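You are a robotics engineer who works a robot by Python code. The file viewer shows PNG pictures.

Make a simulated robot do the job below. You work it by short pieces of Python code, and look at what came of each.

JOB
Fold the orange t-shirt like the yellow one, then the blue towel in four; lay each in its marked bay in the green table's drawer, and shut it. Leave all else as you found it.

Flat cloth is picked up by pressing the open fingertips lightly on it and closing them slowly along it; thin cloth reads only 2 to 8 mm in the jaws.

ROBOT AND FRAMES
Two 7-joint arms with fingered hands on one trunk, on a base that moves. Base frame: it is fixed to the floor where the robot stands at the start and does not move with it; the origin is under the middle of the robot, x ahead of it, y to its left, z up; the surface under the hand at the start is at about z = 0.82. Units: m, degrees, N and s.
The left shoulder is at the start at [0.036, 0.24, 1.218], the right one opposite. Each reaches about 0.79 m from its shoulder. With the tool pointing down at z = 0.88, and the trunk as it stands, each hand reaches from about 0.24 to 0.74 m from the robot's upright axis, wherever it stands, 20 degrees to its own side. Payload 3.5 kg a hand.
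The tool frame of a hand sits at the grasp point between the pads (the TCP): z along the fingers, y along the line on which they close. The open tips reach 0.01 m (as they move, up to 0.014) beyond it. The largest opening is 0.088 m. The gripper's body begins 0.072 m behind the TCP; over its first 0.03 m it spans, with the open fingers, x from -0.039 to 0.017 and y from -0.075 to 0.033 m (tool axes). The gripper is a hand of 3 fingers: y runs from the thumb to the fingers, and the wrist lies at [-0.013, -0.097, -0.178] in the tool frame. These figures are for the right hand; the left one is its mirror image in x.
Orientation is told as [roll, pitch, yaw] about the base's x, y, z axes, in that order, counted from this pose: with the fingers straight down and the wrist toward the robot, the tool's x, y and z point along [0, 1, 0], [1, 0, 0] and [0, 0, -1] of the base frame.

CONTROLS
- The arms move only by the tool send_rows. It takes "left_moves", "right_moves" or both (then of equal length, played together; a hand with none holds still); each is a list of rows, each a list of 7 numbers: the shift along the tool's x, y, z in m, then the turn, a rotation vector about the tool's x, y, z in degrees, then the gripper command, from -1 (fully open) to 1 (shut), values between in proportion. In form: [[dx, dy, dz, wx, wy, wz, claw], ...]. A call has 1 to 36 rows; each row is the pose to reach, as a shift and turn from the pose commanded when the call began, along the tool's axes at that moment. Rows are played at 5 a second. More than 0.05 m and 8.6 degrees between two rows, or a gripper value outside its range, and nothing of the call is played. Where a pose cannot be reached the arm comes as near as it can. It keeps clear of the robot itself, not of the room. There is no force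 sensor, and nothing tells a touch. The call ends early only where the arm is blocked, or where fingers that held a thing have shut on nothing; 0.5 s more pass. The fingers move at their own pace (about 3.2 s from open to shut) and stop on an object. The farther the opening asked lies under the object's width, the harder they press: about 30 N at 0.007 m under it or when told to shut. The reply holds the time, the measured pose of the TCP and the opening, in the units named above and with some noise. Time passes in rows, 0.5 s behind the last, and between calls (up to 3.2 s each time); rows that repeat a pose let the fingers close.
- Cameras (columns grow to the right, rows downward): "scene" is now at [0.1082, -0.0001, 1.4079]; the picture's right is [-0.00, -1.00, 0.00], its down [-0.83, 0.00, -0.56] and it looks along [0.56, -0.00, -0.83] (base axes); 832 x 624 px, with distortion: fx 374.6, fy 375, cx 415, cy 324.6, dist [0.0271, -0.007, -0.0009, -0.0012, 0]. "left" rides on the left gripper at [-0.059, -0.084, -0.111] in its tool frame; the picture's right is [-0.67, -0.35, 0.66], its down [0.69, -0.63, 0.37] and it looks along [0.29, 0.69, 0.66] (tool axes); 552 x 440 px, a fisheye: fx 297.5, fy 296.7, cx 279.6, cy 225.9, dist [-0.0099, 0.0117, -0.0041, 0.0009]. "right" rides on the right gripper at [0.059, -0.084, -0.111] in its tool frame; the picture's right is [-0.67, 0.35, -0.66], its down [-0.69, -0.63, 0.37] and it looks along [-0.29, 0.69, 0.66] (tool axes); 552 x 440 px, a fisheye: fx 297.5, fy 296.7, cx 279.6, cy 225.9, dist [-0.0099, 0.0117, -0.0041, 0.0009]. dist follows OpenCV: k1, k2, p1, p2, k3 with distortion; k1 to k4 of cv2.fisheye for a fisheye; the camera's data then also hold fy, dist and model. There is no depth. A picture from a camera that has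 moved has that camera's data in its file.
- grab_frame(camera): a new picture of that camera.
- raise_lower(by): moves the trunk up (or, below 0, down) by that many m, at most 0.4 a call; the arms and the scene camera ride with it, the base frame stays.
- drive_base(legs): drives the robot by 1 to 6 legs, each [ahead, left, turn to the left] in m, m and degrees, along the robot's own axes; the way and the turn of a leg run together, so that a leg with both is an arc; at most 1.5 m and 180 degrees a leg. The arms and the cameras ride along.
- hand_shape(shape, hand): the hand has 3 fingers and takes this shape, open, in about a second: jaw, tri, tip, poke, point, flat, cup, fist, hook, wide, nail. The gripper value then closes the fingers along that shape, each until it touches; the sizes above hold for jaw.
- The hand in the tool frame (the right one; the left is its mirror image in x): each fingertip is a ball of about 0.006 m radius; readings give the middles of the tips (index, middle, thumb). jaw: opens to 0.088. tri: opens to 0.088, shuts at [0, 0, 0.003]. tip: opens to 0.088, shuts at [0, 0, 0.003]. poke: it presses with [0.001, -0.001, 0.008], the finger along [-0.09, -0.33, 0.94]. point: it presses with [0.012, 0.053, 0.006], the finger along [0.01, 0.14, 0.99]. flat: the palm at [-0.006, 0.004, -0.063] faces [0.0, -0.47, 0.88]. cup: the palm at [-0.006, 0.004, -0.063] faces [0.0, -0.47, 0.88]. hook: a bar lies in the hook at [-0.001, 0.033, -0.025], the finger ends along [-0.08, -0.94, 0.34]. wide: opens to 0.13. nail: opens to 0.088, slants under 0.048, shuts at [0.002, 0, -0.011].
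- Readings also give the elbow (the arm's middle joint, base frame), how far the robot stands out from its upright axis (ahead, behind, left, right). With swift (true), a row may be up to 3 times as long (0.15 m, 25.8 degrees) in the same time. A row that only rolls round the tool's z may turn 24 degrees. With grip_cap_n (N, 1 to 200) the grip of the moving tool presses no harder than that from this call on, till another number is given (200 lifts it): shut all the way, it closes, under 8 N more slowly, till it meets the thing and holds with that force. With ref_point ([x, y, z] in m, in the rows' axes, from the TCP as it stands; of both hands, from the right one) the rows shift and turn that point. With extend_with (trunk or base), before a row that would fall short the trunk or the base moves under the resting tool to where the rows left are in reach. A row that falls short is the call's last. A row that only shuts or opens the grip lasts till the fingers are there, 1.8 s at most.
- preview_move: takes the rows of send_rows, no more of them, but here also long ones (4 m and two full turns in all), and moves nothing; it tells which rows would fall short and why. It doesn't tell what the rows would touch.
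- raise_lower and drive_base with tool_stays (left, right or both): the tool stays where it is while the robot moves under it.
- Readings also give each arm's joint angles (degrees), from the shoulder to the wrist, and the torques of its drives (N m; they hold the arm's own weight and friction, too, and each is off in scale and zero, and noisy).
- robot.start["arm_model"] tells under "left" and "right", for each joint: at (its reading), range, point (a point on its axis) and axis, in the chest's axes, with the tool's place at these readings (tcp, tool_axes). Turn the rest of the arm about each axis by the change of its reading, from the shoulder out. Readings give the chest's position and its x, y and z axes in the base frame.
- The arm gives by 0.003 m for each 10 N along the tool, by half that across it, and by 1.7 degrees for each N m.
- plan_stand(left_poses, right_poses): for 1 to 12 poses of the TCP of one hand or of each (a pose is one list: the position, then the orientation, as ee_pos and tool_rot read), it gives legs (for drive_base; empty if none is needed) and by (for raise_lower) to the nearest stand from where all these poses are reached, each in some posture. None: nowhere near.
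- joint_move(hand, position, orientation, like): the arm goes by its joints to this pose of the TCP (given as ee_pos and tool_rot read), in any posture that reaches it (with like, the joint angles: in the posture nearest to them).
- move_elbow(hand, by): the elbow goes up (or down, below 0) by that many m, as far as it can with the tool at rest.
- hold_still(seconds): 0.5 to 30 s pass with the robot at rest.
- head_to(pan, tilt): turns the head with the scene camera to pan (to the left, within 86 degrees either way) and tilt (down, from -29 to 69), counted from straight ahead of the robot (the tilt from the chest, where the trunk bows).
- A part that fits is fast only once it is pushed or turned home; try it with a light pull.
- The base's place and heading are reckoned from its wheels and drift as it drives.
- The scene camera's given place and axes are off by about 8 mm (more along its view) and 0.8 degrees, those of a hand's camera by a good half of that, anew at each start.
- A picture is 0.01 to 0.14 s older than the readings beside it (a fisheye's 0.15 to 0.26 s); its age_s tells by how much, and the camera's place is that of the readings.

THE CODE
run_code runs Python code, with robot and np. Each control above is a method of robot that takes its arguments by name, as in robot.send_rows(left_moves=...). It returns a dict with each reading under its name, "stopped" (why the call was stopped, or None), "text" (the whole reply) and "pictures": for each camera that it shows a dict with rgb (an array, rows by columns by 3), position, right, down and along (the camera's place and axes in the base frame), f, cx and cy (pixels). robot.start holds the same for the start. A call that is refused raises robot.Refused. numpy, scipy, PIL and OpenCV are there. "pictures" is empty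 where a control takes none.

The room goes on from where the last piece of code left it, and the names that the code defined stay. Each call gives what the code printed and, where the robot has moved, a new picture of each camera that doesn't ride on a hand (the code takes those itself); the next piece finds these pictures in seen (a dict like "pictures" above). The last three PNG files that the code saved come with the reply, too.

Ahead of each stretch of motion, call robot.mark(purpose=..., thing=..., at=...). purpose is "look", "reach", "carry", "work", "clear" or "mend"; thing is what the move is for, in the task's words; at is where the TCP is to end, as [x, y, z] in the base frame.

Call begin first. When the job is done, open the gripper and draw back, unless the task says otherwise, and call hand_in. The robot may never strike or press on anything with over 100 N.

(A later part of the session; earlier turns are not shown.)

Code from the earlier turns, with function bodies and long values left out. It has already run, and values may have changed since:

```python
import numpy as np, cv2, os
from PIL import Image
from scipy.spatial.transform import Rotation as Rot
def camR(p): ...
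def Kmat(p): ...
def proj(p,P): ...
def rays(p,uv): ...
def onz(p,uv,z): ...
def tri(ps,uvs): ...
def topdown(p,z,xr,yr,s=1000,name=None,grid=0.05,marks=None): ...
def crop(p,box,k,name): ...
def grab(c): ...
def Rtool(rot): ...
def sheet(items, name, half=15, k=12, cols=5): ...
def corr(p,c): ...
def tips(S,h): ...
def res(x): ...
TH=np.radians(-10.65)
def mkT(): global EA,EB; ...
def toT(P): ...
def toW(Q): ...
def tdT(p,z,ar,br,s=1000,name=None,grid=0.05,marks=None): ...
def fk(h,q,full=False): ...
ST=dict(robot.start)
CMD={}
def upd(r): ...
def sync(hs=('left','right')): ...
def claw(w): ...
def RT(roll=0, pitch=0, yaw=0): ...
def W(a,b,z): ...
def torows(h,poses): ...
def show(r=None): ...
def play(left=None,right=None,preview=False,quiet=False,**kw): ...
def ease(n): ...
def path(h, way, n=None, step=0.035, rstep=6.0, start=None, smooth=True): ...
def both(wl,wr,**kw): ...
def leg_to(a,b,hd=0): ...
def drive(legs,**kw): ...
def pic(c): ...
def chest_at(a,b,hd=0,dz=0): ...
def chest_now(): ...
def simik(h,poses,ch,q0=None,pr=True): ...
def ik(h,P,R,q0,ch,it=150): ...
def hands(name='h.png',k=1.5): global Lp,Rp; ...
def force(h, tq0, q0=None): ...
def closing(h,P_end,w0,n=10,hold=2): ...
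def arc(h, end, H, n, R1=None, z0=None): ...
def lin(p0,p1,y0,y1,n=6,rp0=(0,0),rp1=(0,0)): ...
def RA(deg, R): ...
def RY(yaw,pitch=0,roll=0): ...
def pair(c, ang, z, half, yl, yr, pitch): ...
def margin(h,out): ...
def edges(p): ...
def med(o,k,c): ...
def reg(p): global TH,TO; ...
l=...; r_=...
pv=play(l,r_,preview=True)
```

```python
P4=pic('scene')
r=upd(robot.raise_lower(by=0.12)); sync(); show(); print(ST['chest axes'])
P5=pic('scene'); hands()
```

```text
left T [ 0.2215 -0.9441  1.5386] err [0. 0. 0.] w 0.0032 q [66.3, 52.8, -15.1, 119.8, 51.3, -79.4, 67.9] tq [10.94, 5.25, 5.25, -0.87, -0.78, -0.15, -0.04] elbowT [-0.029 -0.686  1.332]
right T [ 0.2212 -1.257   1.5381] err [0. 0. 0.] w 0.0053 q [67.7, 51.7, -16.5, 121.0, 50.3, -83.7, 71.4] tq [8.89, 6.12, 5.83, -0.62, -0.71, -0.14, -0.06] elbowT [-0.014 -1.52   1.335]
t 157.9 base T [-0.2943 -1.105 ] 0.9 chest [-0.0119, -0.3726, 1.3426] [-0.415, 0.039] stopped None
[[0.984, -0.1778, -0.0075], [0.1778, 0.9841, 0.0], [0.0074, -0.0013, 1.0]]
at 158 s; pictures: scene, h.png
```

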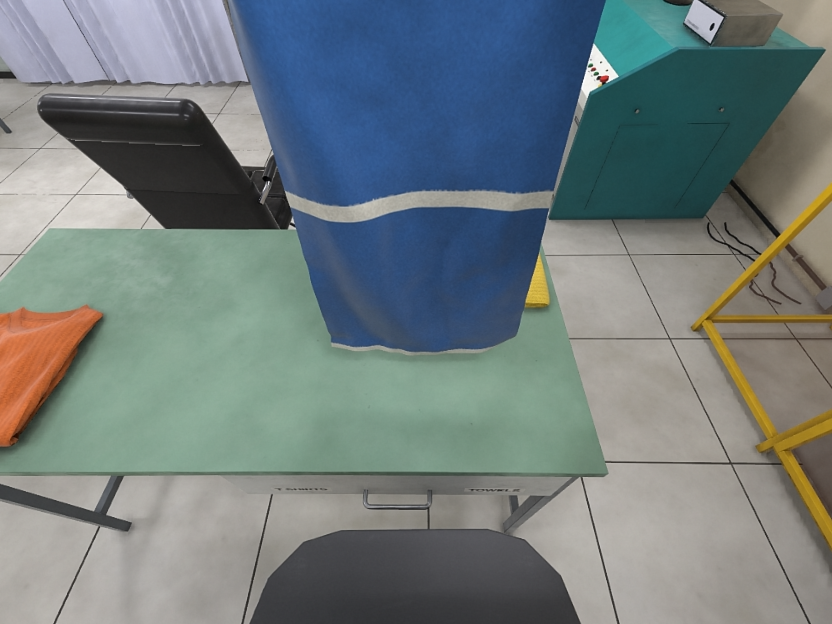

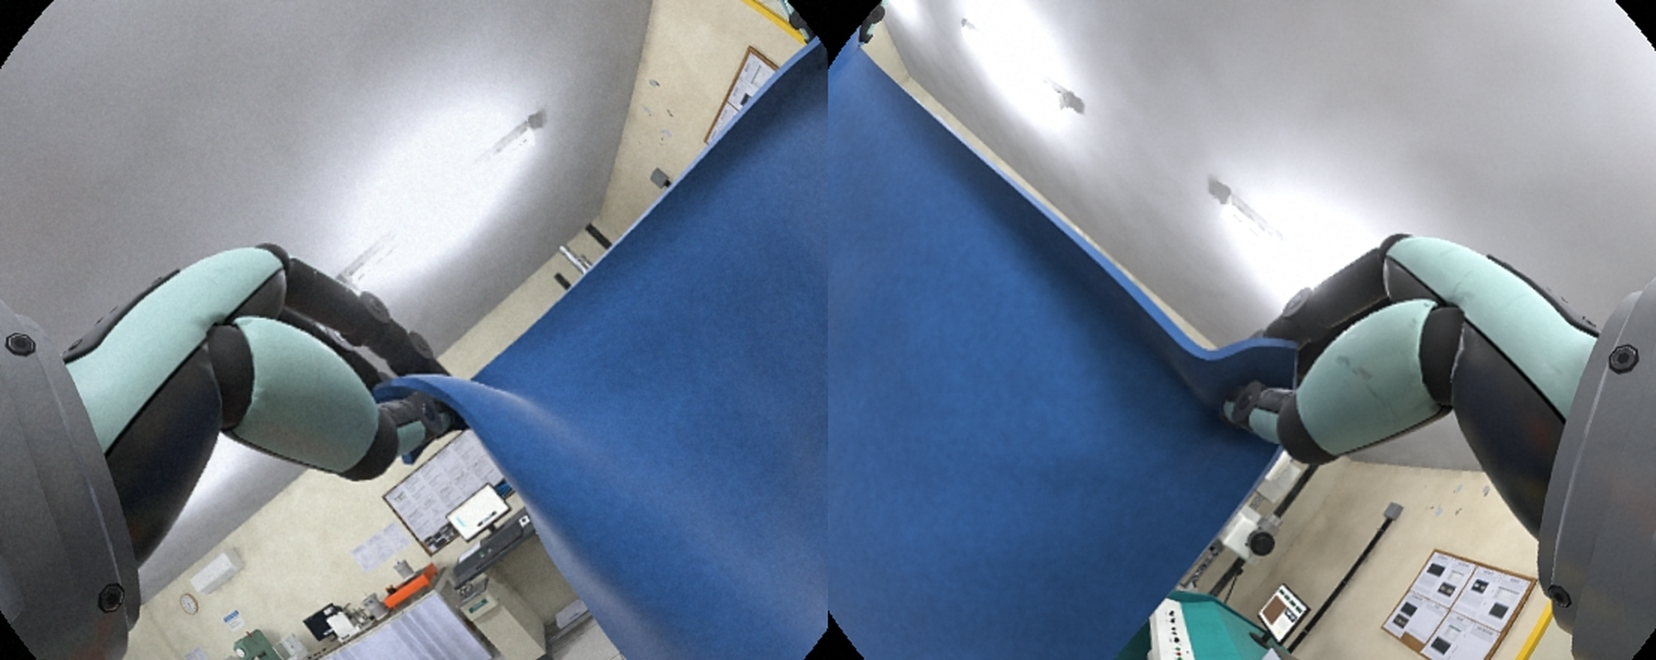

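```python
def ona(p,uv,a):
    v=rays(p,uv); o=np.array(p['position']); t=(a-toT(o)[0,0])/(v[:,:2]@EA); return toT(o+v*t[:,None])
for a in(0.19,0.22,0.25):
    print(a,ona(P5,[(332,347),(410,355),(518,336),(288,199),(553,199)],a).round(3).tolist())
    print(a,ona(P4,[(323,356),(440,340),(521,345),(268,181),(561,178)],a).round(3).tolist())
A=Image.fromarray(P4['rgb']).crop((300,300,550,380)).resize((1500,480),Image.LANCZOS); B=Image.fromarray(P5['rgb']).crop((300,300,550,380)).resize((1500,480),Image.LANCZOS)
S_=Image.new('RGB',(1500,960)); S_.paste(A,(0,0)); S_.paste(B,(0,480)); S_.save('a.png')
```

```text
0.19 [[0.19, -0.948, 0.948], [0.19, -1.097, 0.92], [0.19, -1.296, 0.984], [0.19, -0.954, 1.271], [0.19, -1.277, 1.27]]
0.19 [[0.19, -0.92, 0.744], [0.19, -1.154, 0.807], [0.19, -1.311, 0.789], [0.19, -0.944, 1.15], [0.19, -1.272, 1.154]]
0.22 [[0.22, -0.936, 0.903], [0.22, -1.096, 0.873], [0.22, -1.309, 0.942], [0.22, -0.942, 1.251], [0.22, -1.289, 1.25]]
0.22 [[0.22, -0.904, 0.69], [0.22, -1.158, 0.758], [0.22, -1.327, 0.739], [0.22, -0.93, 1.129], [0.22, -1.285, 1.133]]
0.25 [[0.25, -0.923, 0.858], [0.25, -1.095, 0.826], [0.25, -1.323, 0.9], [0.25, -0.93, 1.23], [0.25, -1.302, 1.23]]
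0.25 [[0.25, -0.889, 0.635], [0.25, -1.161, 0.709], [0.25, -1.344, 0.688], [0.25, -0.917, 1.107], [0.25, -1.298, 1.111]]
at 158 s; pictures: a.png
```

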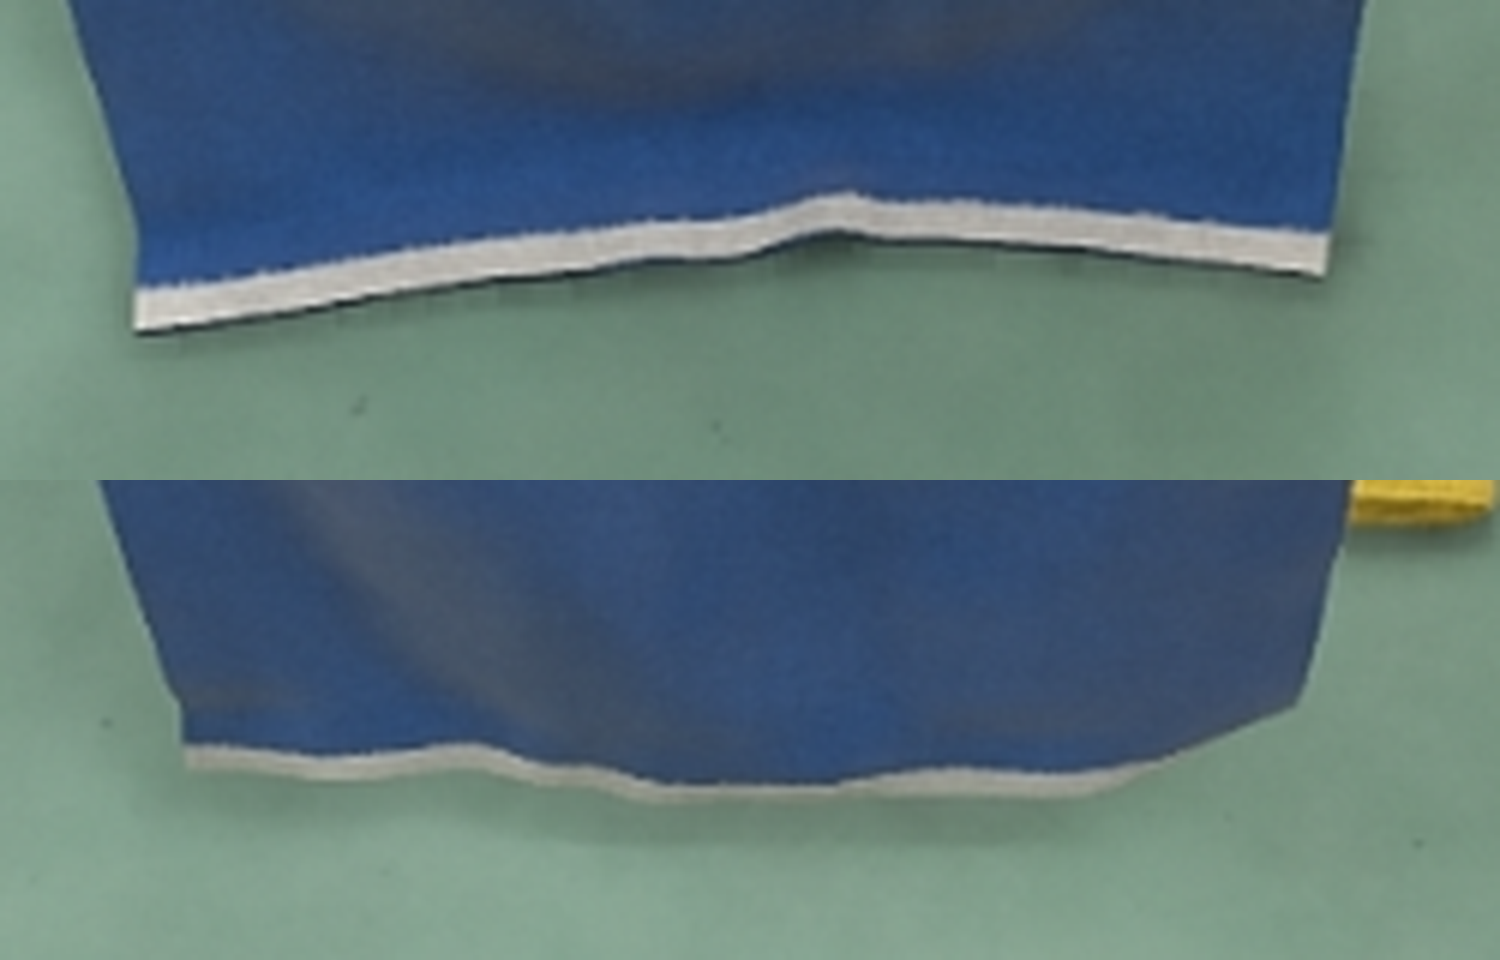

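```python
robot.mark(purpose='carry',thing='blue towel',at=W(0.16,-1.0,1.54).tolist())
r=drive([leg_to(-0.355,-0.845,0)])
P5=pic('scene'); reg(P5); show(); hands()
print(ona(P5,[(332,347),(410,355),(518,336),(288,199),(553,199)],0.16).round(3).tolist())
```

```text
left T [ 0.1621 -0.6871  1.5398] err [0. 0. 0.] w 0.0032 q [66.5, 52.9, -15.0, 119.7, 51.5, -79.4, 67.8] tq [10.96, 4.34, 4.71, -0.95, -0.91, -0.14, -0.07] elbowT [-0.083 -0.429  1.333]
right T [ 0.1573 -1.0004  1.5402] err [0. 0. 0.] w 0.0053 q [67.9, 51.8, -16.5, 120.9, 50.4, -83.8, 71.4] tq [8.15, 5.31, 5.13, -0.95, -0.84, -0.22, -0.08] elbowT [-0.081 -1.264  1.336]
t 160.5 base T [-0.3555 -0.8461] -0.3 chest [-0.0222, -0.1019, 1.3423] [-0.416, 0.038] stopped None
reg [ 0.0015 -0.0085] -0.1 n 77 35
left T [ 0.1606 -0.6786  1.5398] err [0. 0. 0.] w 0.0032 q [66.5, 52.9, -15.0, 119.7, 51.5, -79.4, 67.8] tq [10.96, 4.34, 4.71, -0.95, -0.91, -0.14, -0.07] elbowT [-0.085 -0.421  1.333]
right T [ 0.1563 -0.992   1.5402] err [0. 0. 0.] w 0.0053 q [67.9, 51.8, -16.5, 120.9, 50.4, -83.8, 71.4] tq [8.15, 5.31, 5.13, -0.95, -0.84, -0.22, -0.08] elbowT [-0.081 -1.256  1.336]
t 160.5 base T [-0.3567 -0.8386] -0.2 chest [-0.0222, -0.1019, 1.3423] [-0.416, 0.038] stopped None
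[[0.16, -0.672, 0.903], [0.16, -0.832, 0.87], [0.16, -1.048, 0.936], [0.16, -0.678, 1.25], [0.16, -1.027, 1.247]]
at 161 s; pictures: scene, h.png
```

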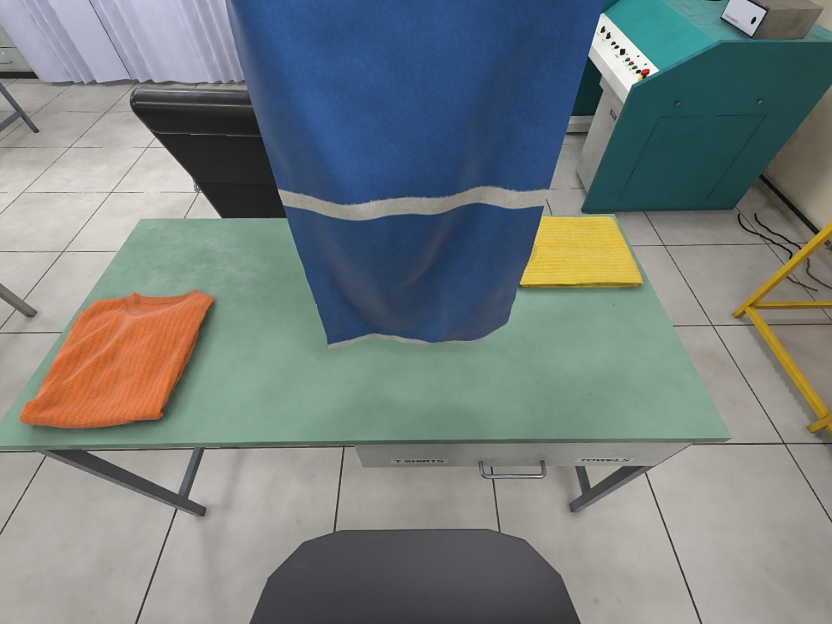

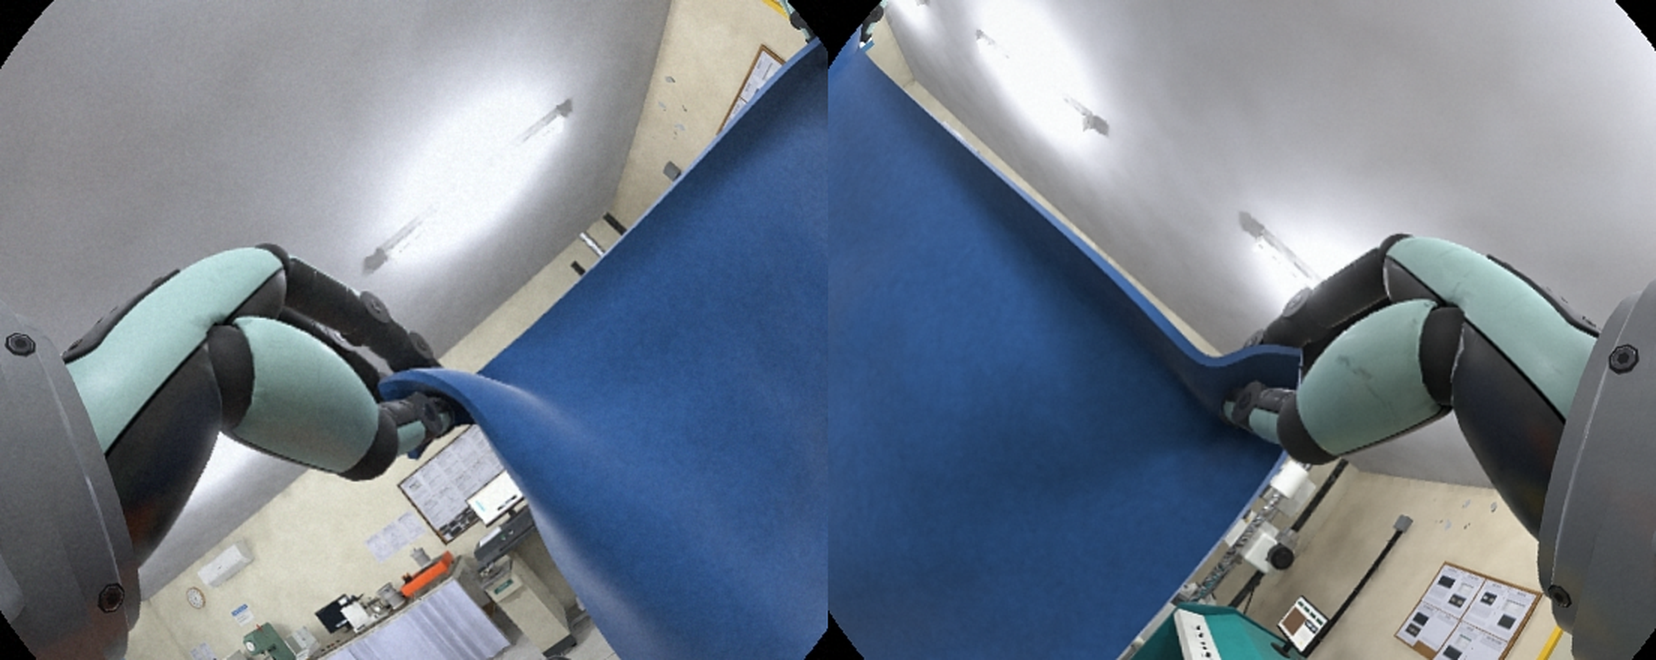

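```python
bl,br=-0.664,-0.979
prof=[(0.07,1.53,-52),(0.012,1.508,-45)]
l,r_=both([(W(a,bl,z),RY(-15,pt)) for a,z,pt in prof],[(W(a,br,z),RY(15,pt)) for a,z,pt in prof],step=0.018)
prof=[(0.05,1.468,-45),(0.15,1.385,-46),(0.27,1.275,-48),(0.38,1.155,-52)]
n=25
l+=[l[-1]]+path('left',[(W(a,bl,z),RY(-15+5*i/3,pt)) for i,(a,z,pt) in enumerate(prof)],n=n,start=l[-1]); r_+=[r_[-1]]+path('right',[(W(a,br,z),RY(15-5*i/3,pt)) for i,(a,z,pt) in enumerate(prof)],n=n,start=r_[-1])
print(len(l)); pv=play(l,r_,preview=True)
if 'every row' in pv['text']:
    robot.mark(purpose='work',thing='blue towel',at=r_[-1][0].tolist())
    r=play(l,r_); P5=pic('scene'); hands(); tdT(P5,0.823,(-0.08,0.55),(-1.2,-0.5),1700,'a.png')
```

```text
35
every row is in reach
left T [ 0.3803 -0.667   1.1545] err [-0.0003 -0.003  -0.0005] w 0.003 q [47.1, 22.8, -23.8, 61.2, -10.9, -16.6, 56.3] tq [13.43, 4.79, 4.47, 3.76, -0.38, -0.12, -0.04] elbowT [-0.091 -0.532  1.176]
right T [ 0.3803 -0.9811  1.1533] err [-0.0001 -0.0021 -0.0017] w 0.0051 q [49.4, 20.6, -28.4, 59.8, -22.0, -19.7, 70.7] tq [10.75, 5.4, 4.98, 4.03, -0.25, -0.34, -0.01] elbowT [-0.084 -1.137  1.181]
t 171.5 base T [-0.3567 -0.8388] -0.2 chest [-0.0213, -0.1051, 1.3425] [-0.416, 0.038] stopped None
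at 172 s; pictures: scene, h.png, a.png
```

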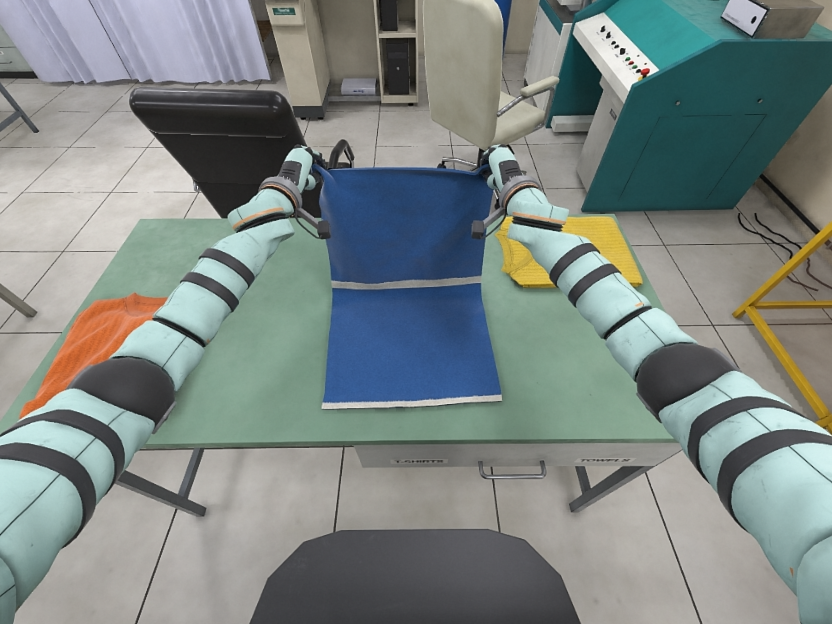

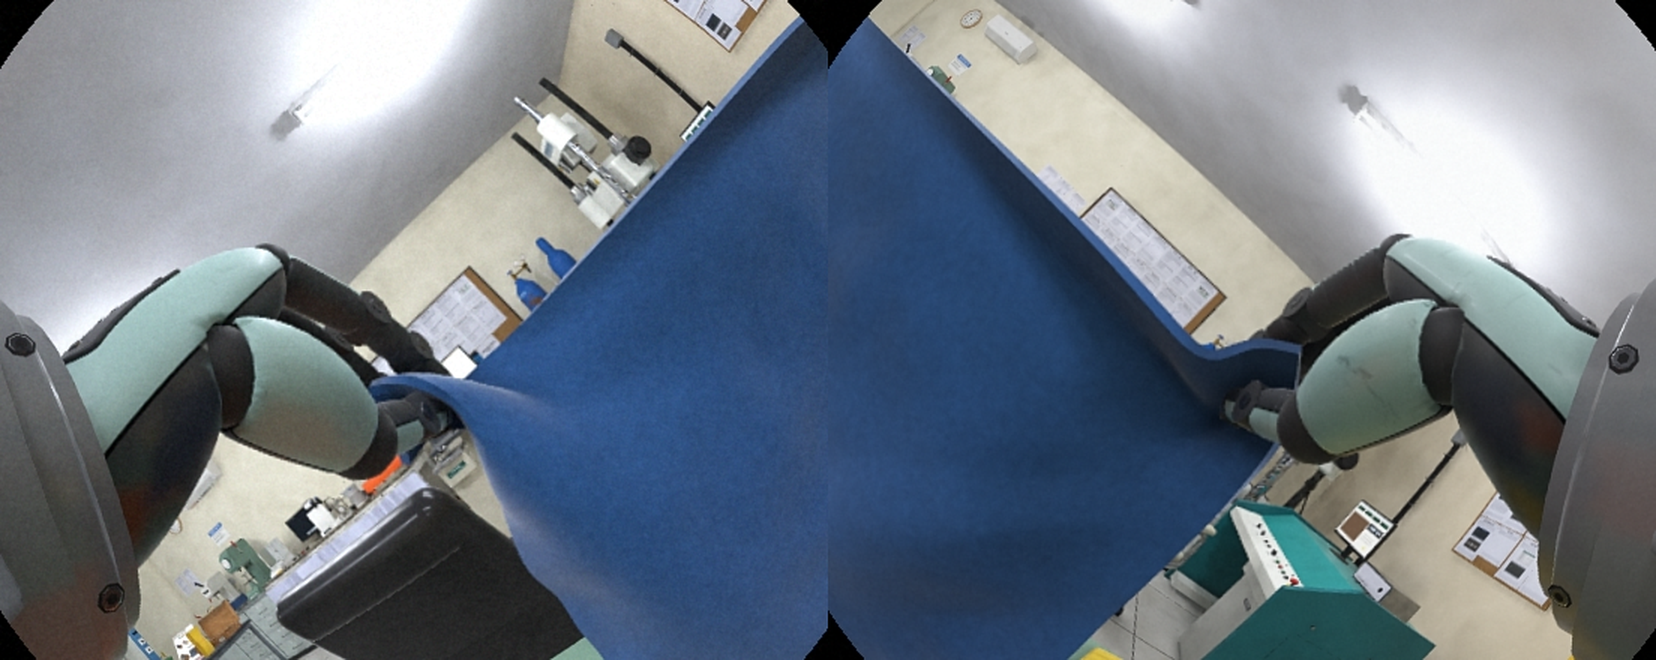

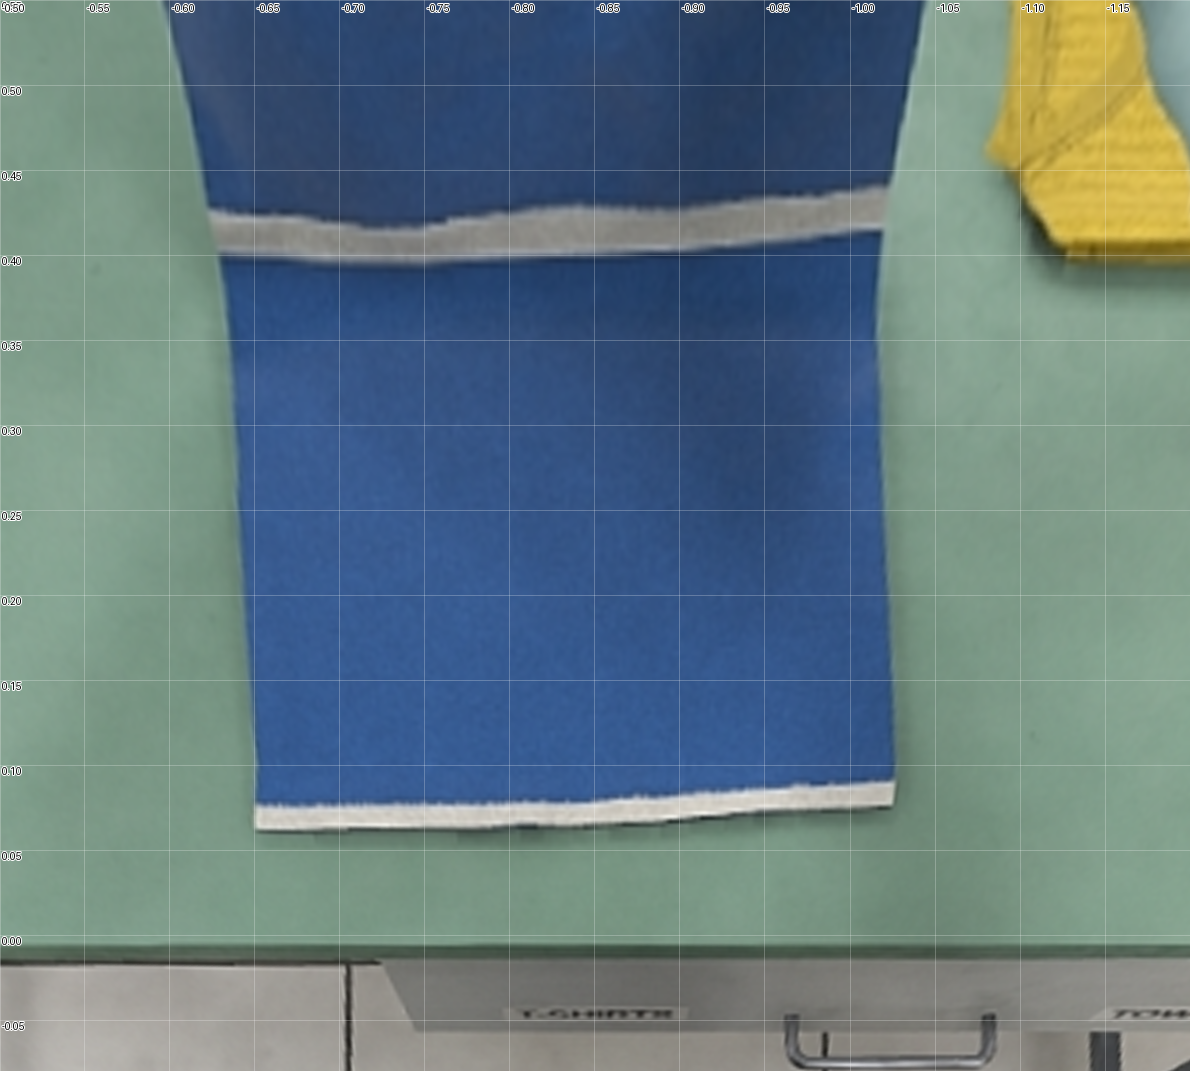

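```python
prof=[(0.385,1.115,-50),(0.33,1.06,-48),(0.24,0.985,-45),(0.165,0.915,-42),(0.118,0.868,-40)]
wl=[];wr=[]
for i,(a,z,pt) in enumerate(prof):
    t=i/(len(prof)-1); wl.append((W(a-0.012*t-0.004,-0.667-0.013*t,z),RY(-10-6*t,pt))); wr.append((W(a+0.012*t+0.002,-0.981-0.013*t,z),RY(10+6*t,pt)))
l,r_=both(wl,wr,step=0.02)
pv=play(l,r_,preview=True); o=simik('left',l[::3],chest_now()); o=simik('right',r_[::3],chest_now())
if 'every row' in pv['text']:
    robot.mark(purpose='work',thing='blue towel',at=r_[-1][0].tolist())
    r=play(l,r_); P5=pic('scene'); hands(); tdT(P5,0.828,(-0.08,0.55),(-1.2,-0.5),1700,'a.png')
```

```text
every row is in reach
left [ 0.381 -0.665  1.143] e 0.000 [ 47.  21. -22.  58. -14. -14.  56.] elb [-0.09 -0.54  1.17]
left [ 0.376 -0.668  1.102] e 0.000 [ 45.  18. -20.  53. -19.  -9.  55.] elb [-0.1  -0.55  1.16]
left [ 0.323 -0.67   1.06 ] e 0.000 [ 34.  20. -21.  67. -18. -13.  55.] elb [-0.14 -0.53  1.12]
left [ 0.266 -0.672  1.014] e 0.000 [ 23.  19. -21.  77. -21. -14.  54.] elb [-0.19 -0.52  1.09]
left [ 0.208 -0.674  0.966] e 0.000 [ 12.  17. -21.  82. -25. -11.  52.] elb [-0.25 -0.53  1.07]
left [ 0.158 -0.676  0.92 ] e 0.000 [  4.  14. -19.  84. -31.  -6.  50.] elb [-0.29 -0.54  1.05]
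left [ 0.12  -0.679  0.885] e 0.000 [ -2.  12. -17.  83. -36.   0.  46.] elb [-0.32 -0.55  1.05]
right [ 0.384 -0.98   1.144] e 0.000 [ 50.  19. -27.  56. -26. -17.  71.] elb [-0.08 -1.13  1.18]
right [ 0.384 -0.982  1.103] e 0.000 [ 49.  14. -21.  49. -36. -11.  72.] elb [-0.08 -1.11  1.17]
right [ 0.336 -0.984  1.061] e 0.000 [ 38.  17. -26.  62. -32. -15.  71.] elb [-0.12 -1.14  1.13]
right [ 0.282 -0.986  1.015] e 0.000 [ 28.  18. -26.  71. -34. -16.  71.] elb [-0.17 -1.15  1.1 ]
right [ 0.229 -0.988  0.967] e 0.000 [ 18.  17. -25.  77. -40. -14.  70.] elb [-0.22 -1.15  1.07]
right [ 0.182 -0.99   0.922] e 0.000 [ 10.  14. -22.  78. -48.  -8.  69.] elb [-0.26 -1.14  1.06]
right [ 0.148 -0.993  0.885] e 0.000 [  3.   9. -16.  77. -55.   1.  65.] elb [-0.3  -1.12  1.05]
left T [ 0.101  -0.6821  0.8685] err [-0.0013 -0.0018  0.0005] w 0.003 q [-4.2, 9.7, -16.4, 82.0, -37.4, 3.0, 43.8] tq [4.25, 1.63, 1.77, 4.95, 0.01, -0.11, -0.02] elbowT [-0.34  -0.558  1.044]
right T [ 0.1317 -0.9959  0.8676] err [-0.0007 -0.0018 -0.0004] w 0.0051 q [1.1, 6.8, -13.2, 75.6, -56.9, 5.7, 60.1] tq [4.56, 2.15, 1.76, 5.73, 0.02, -0.26, -0.03] elbowT [-0.31  -1.111  1.044]
t 177.2 base T [-0.3567 -0.8388] -0.2 chest [-0.0246, -0.1046, 1.3423] [-0.416, 0.038] stopped None
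at 177 s; pictures: scene, h.png, a.png
```

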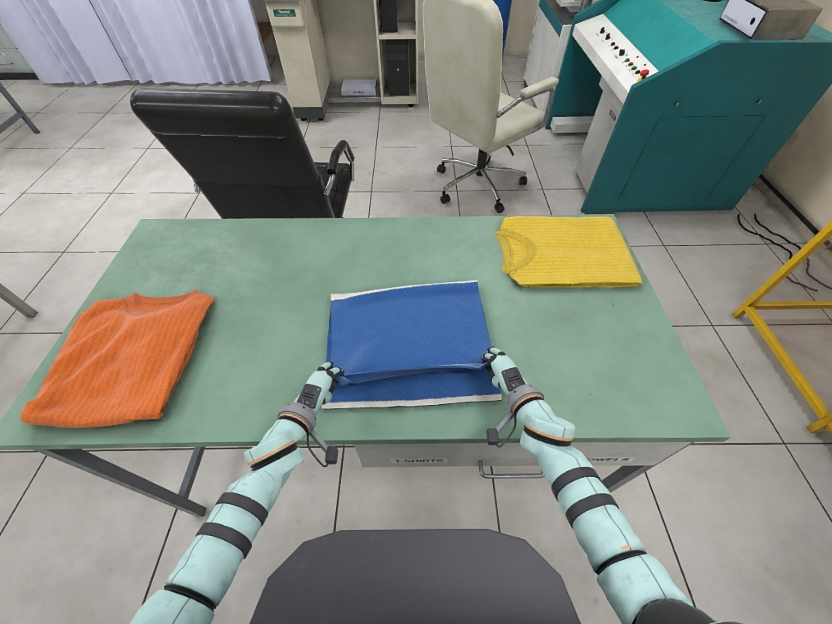

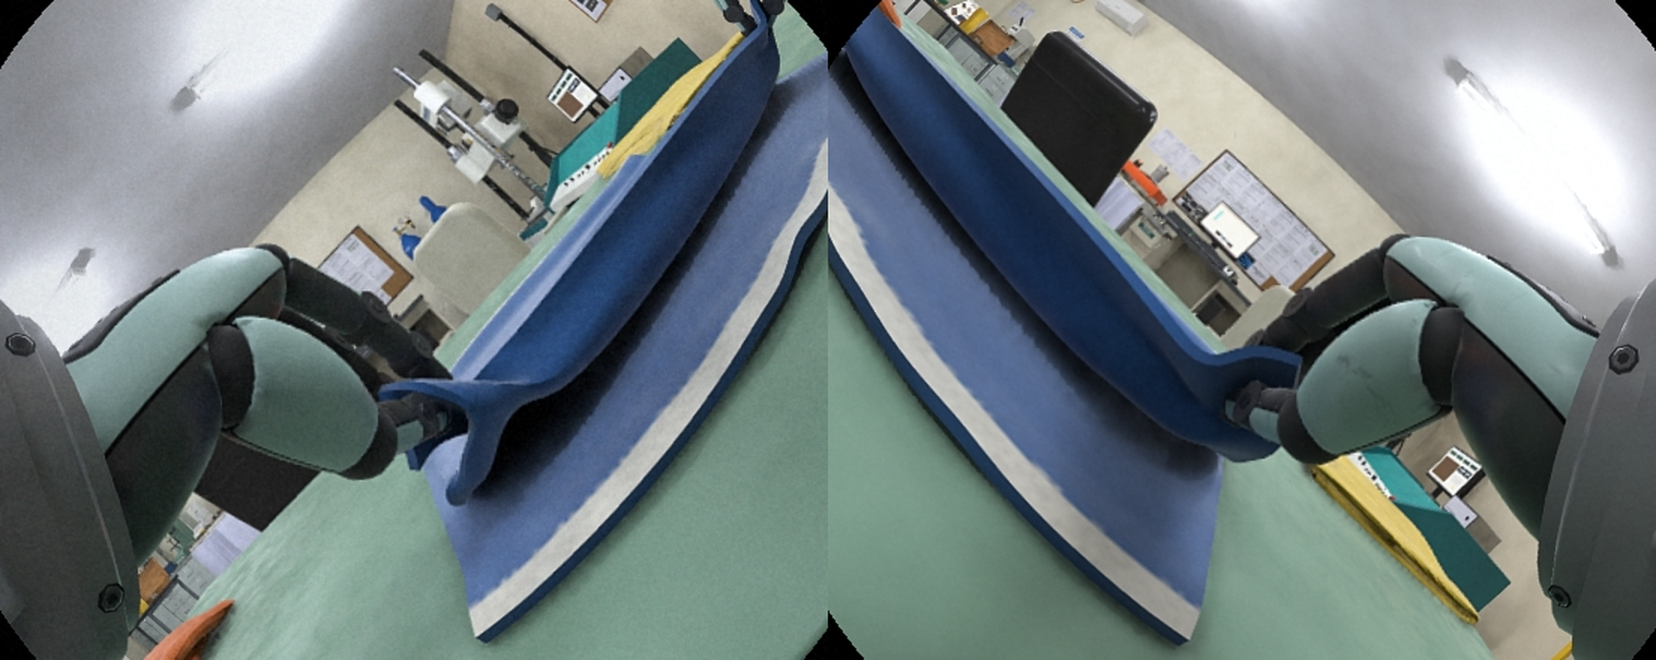

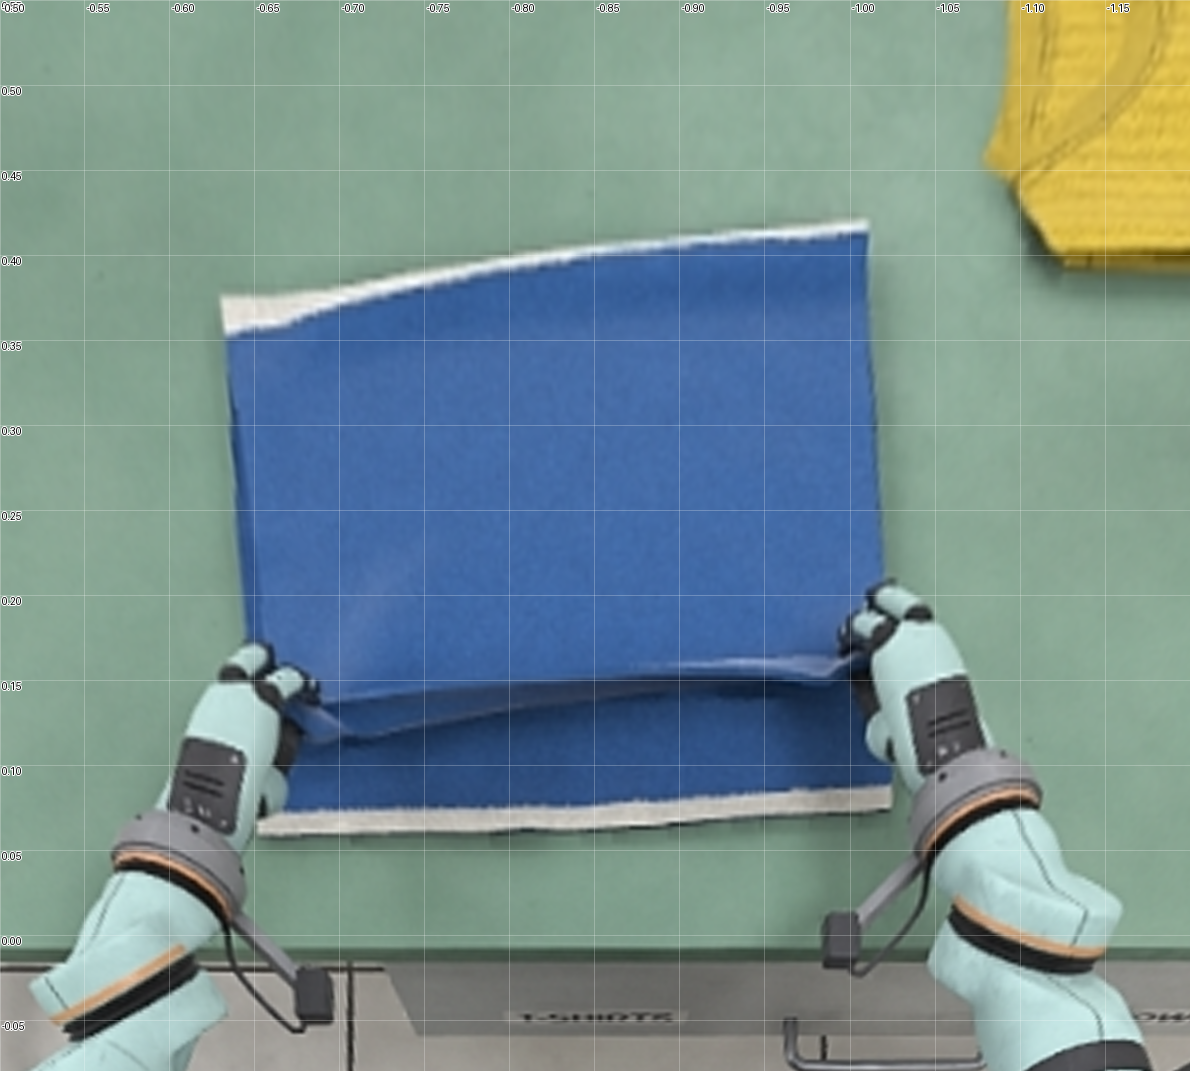

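```python
l=path('left',[(W(0.102,-0.679,0.852),RY(-14,-40))],n=5); r_=path('right',[(W(0.113,-0.995,0.852),RY(14,-40))],n=5)
l+=path('left',[(W(0.098,-0.678,0.85),RY(-12,-32),claw(0.032))],n=6,start=l[-1]); r_+=path('right',[(W(0.109,-0.996,0.85),RY(12,-32),claw(0.032))],n=6,start=r_[-1])
l+=path('left',[(W(0.06,-0.668,0.846),RY(-12,-22)),(W(0.022,-0.655,0.846),RY(-15,-15)),(W(0.012,-0.645,0.875),),(W(0.03,-0.62,0.93),RY(-25,-10))],n=13,start=l[-1])
r_+=path('right',[(W(0.07,-1.0,0.846),RY(12,-22)),(W(0.035,-1.005,0.846),RY(15,-15)),(W(0.025,-1.01,0.875),),(W(0.03,-1.02,0.93),RY(25,-10))],n=13,start=r_[-1])
pv=play(l,r_,preview=True)
if 'every row' in pv['text']:
    robot.mark(purpose='clear',thing='blue towel',at=r_[-1][0].tolist())
    r=play(l,r_); P5=pic('scene'); hands(); tdT(P5,0.828,(-0.08,0.55),(-1.2,-0.5),1700,'a.png')
```

```text
every row is in reach
left T [ 0.0296 -0.6216  0.9307] err [-0.0007 -0.0015  0.0007] w 0.032 q [6.9, 53.9, -40.4, 114.9, 30.6, -45.5, 46.5] tq [5.13, 5.28, 4.3, 3.93, -0.19, 0.19, 0.03] elbowT [-0.289 -0.371  1.155]
right T [ 0.0307 -1.0212  0.929 ] err [ 0.0005 -0.0013 -0.001 ] w 0.0317 q [13.2, 51.1, -48.6, 115.2, 24.8, -50.8, 57.3] tq [5.09, 5.36, 4.18, 4.53, -0.21, 0.12, 0.0] elbowT [-0.261 -1.299  1.148]
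t 183.1 base T [-0.3567 -0.8388] -0.2 chest [-0.0238, -0.1046, 1.3423] [-0.416, 0.038] stopped None
at 183 s; pictures: scene, h.png, a.png
```

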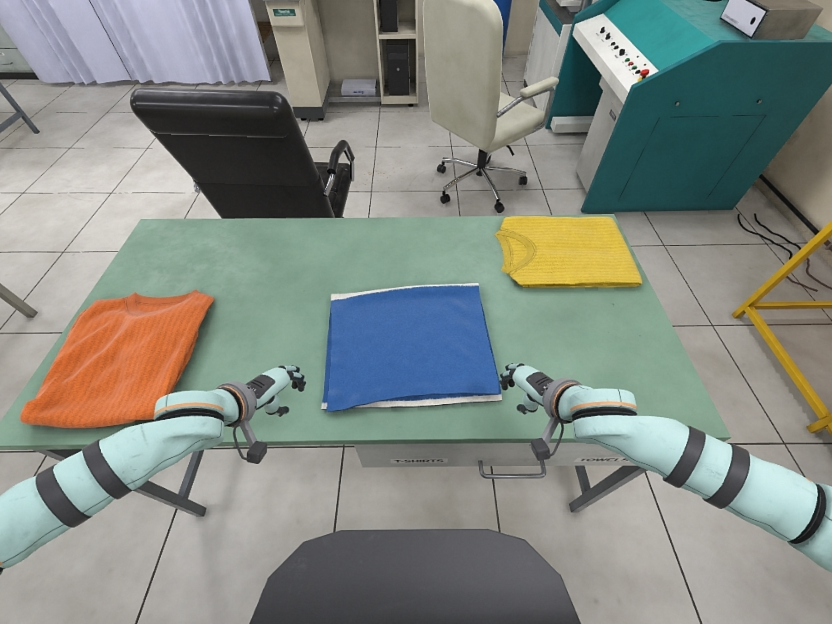

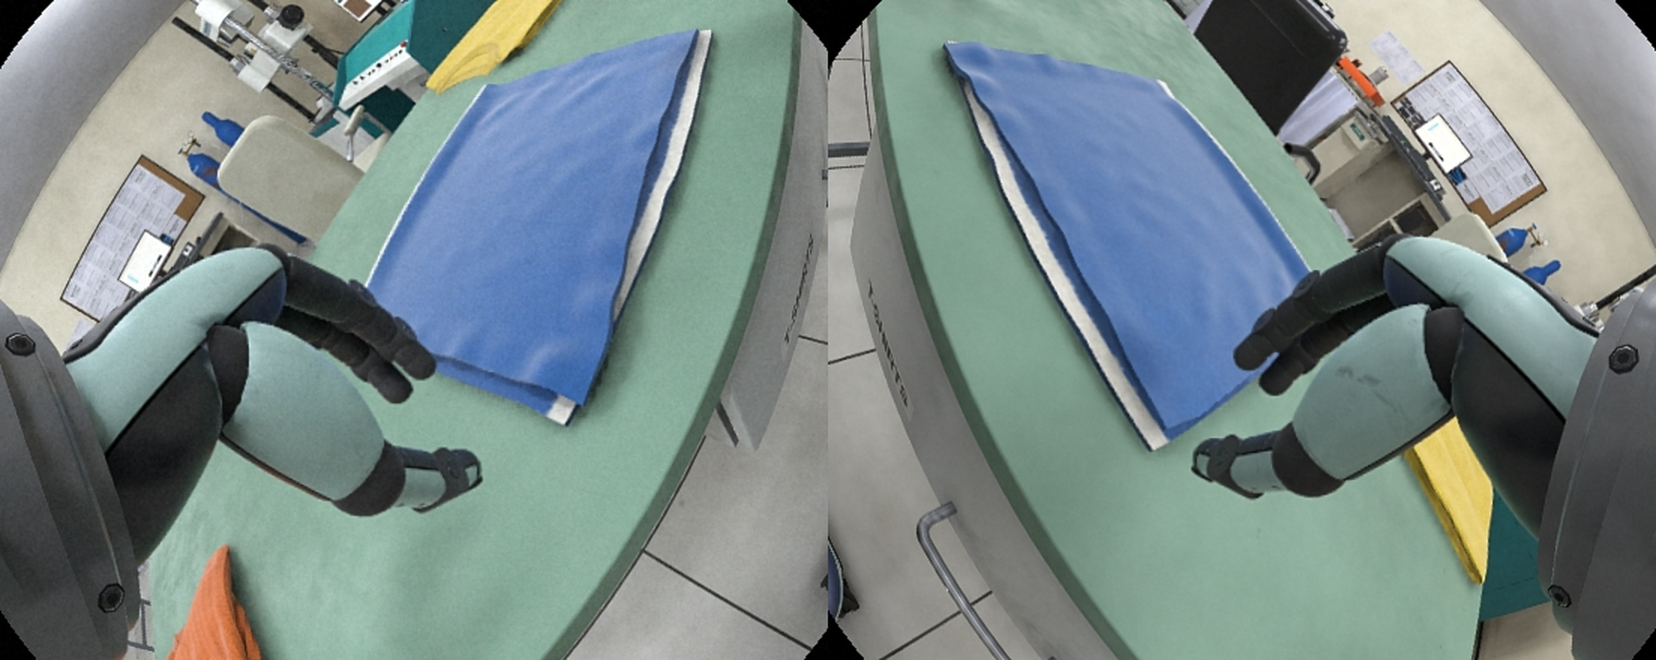

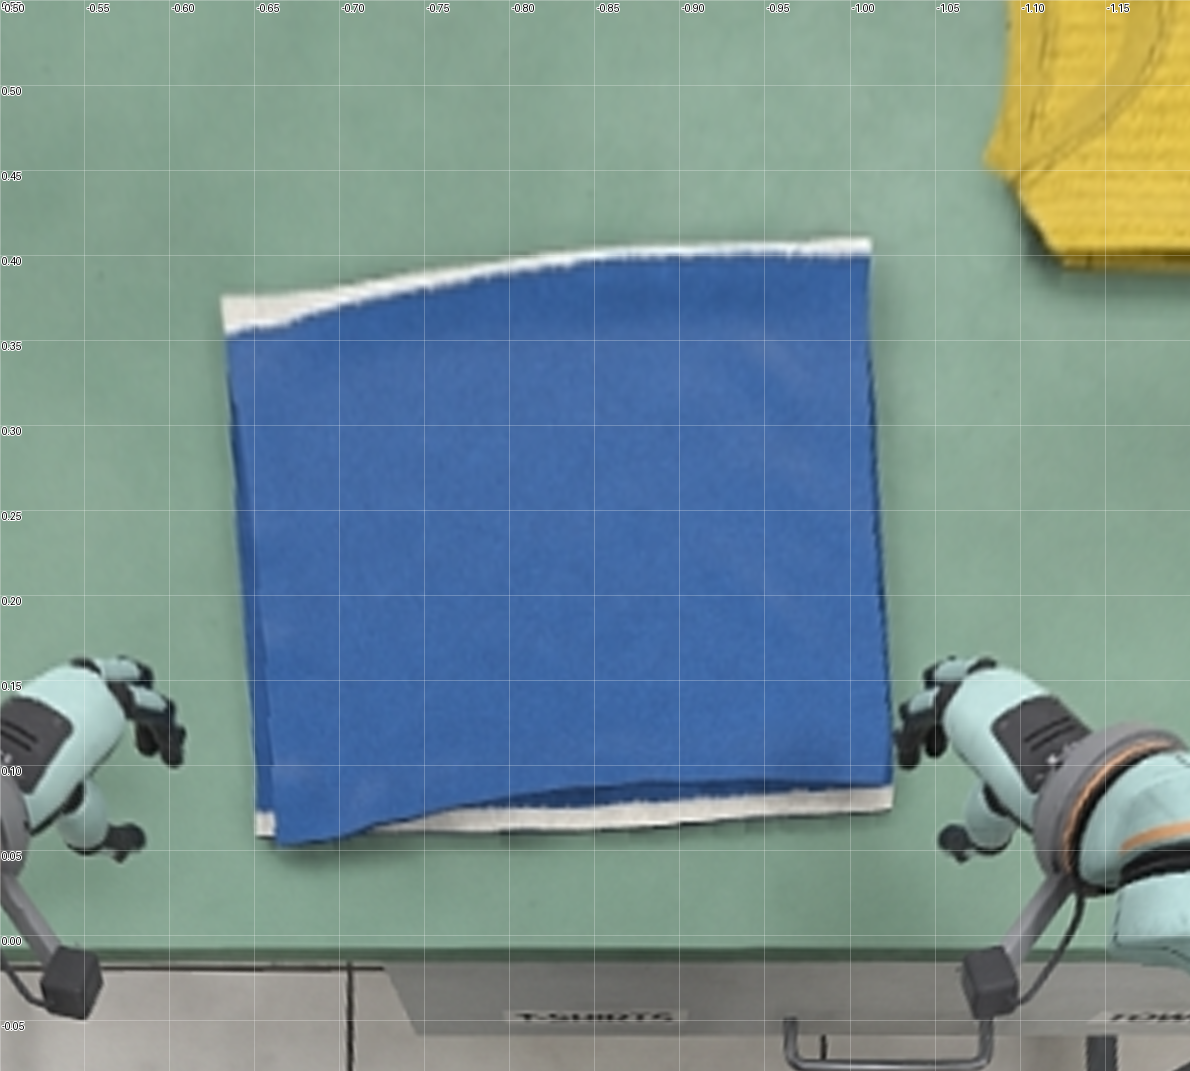

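```python
def chest_at(a,b,hd=0,dz=0):
    Rz=Rot.from_euler('z',np.radians(hd)+TH).as_matrix(); Rc=Rot.from_euler('y',4.07-30.3*dz,degrees=True).as_matrix()
    return W(a,b,0)+Rz@np.array([-0.008-0.155*dz,0,1.219+1.02*dz]),Rz@Rc
def foldkeys(a,b0_,b1_,yaw,s):
    out=[]
    for t,z,ro in((0,0.88,8),(0,0.835,12),(0.15,0.92,3),(0.5,0.96,-8),(0.85,0.92,-18),(1,0.855,-24),(1.2,0.85,-3)):
        out.append((W(a,b0_+(b1_-b0_)*t,z),RA(ro*s,RY(yaw))))
    return out
res_=[]
for dirn,(bs,be,s) in (('L2R',(-0.68,-0.98,-1)),('R2L',(-0.99,-0.68,1))):
  for far in('left','right'):
    near='right' if far=='left' else 'left'
    for b0 in(-0.74,-0.79,-0.84,-0.89,-0.94):
      for hd in(-20,0,20):
        ch=chest_at(-0.20,b0,hd,-0.03); sc=[]
        for h,a in((far,0.325),(near,0.115)):
            o=simik(h,foldkeys(a,bs,be,-80 if h=='left' else 80,s),ch,q0=[30,25,-30,95,70,-90,10],pr=False)
            Q=np.array([x[0] for x in o]); sc+=[max(x[1] for x in o),Q[:,3].min(),Q[:,3].max(),Q[:,1].min()]
        if max(sc[0],sc[4])<0.002: res_.append((dirn,far,b0,hd,np.round(sc).astype(int).tolist()))
for x in res_: print(x)
```

```text
('L2R', 'left', -0.79, -20, [0, 48, 103, 7, 0, 82, 115, -13])
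('L2R', 'left', -0.84, -20, [0, 64, 103, 15, 0, 71, 113, -21])
('L2R', 'left', -0.89, 0, [0, 35, 82, -6, 0, 77, 129, -13])
('L2R', 'left', -0.94, 0, [0, 52, 84, 3, 0, 61, 127, -22])
('L2R', 'right', -0.74, 0, [0, 53, 84, 2, 0, 57, 129, -22])
('L2R', 'right', -0.79, 0, [0, 38, 82, -6, 0, 74, 132, -11])
('L2R', 'right', -0.84, 20, [0, 66, 103, 13, 0, 69, 116, -20])
('L2R', 'right', -0.89, 20, [0, 52, 101, 5, 0, 81, 115, -11])
('L2R', 'right', -0.94, 20, [0, 25, 100, -5, 0, 90, 118, -3])
('R2L', 'left', -0.74, -20, [0, 33, 100, -2, 0, 86, 117, -7])
('R2L', 'left', -0.79, -20, [0, 55, 101, 7, 0, 76, 116, -15])
('R2L', 'left', -0.84, -20, [0, 68, 103, 14, 0, 62, 116, -22])
('R2L', 'left', -0.89, 0, [0, 42, 83, -4, 0, 68, 132, -15])
('R2L', 'left', -0.94, 0, [0, 54, 84, 4, 0, 47, 128, -22])
('R2L', 'right', -0.74, 0, [0, 45, 84, -1, 0, 64, 128, -20])
('R2L', 'right', -0.79, 0, [0, 19, 82, -13, 0, 80, 130, -12])
('R2L', 'right', -0.79, 20, [0, 71, 104, 19, 0, 60, 114, -22])
('R2L', 'right', -0.84, 20, [0, 58, 103, 12, 0, 73, 113, -20])
('R2L', 'right', -0.89, 20, [0, 39, 103, 2, 0, 84, 116, -11])
at 183 s; pictures: none, as the robot has not moved
```

```python
robot.mark(purpose='reach',thing='blue towel left edge',at=W(0.115,-0.67,0.87).tolist())
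r=upd(robot.raise_lower(by=-0.15,tool_stays='both')); sync(); show(); print(ST['chest axes'])
r=drive([leg_to(-0.21,-0.82,-18)])
P5=pic('scene'); reg(P5); tdT(P5,0.828,(-0.08,0.55),(-1.2,-0.5),1700,'a.png')
```

```text
left T [ 0.0299 -0.622   0.931 ] err [0. 0. 0.] w 0.032 q [15.5, 72.3, -27.8, 140.4, 52.0, -65.1, 62.4] tq [4.88, 6.35, 4.48, 2.18, -0.29, 0.16, -0.02] elbowT [-0.245 -0.322  1.091]
right T [ 0.0303 -1.0214  0.93  ] err [0. 0. 0.] w 0.0317 q [25.0, 66.3, -37.6, 141.5, 49.4, -74.7, 71.1] tq [4.62, 6.41, 4.67, 2.99, -0.33, 0.02, 0.0] elbowT [-0.209 -1.341  1.071]
t 186.1 base T [-0.3567 -0.8388] -0.2 chest [0.003, -0.1098, 1.1916] [-0.266, 0.188] stopped None
[[0.9769, -0.1912, -0.0954], [0.1921, 0.9814, -0.0001], [0.0936, -0.0182, 0.9954]]
left T [ 0.2239 -0.7323  0.9307] err [0. 0. 0.] w 0.032 q [15.4, 72.4, -27.8, 140.5, 51.9, -65.1, 62.4] tq [4.57, 7.19, 4.73, 2.63, -0.34, 0.12, 0.04] elbowT [ 0.055 -0.362  1.091]
right T [ 0.1001 -1.1117  0.9295] err [0. 0. 0.] w 0.0317 q [24.9, 66.3, -37.7, 141.5, 49.3, -74.7, 71.1] tq [4.47, 7.16, 4.88, 3.4, -0.36, 0.09, 0.01] elbowT [-0.228 -1.342  1.071]
t 188.1 base T [-0.2128 -0.8206] -18.3 chest [0.1495, -0.1178, 1.1916] [-0.267, 0.187] stopped None
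reg [-0.0032 -0.0004] 0.06 n 75 14
at 188 s; pictures: scene, a.png
```

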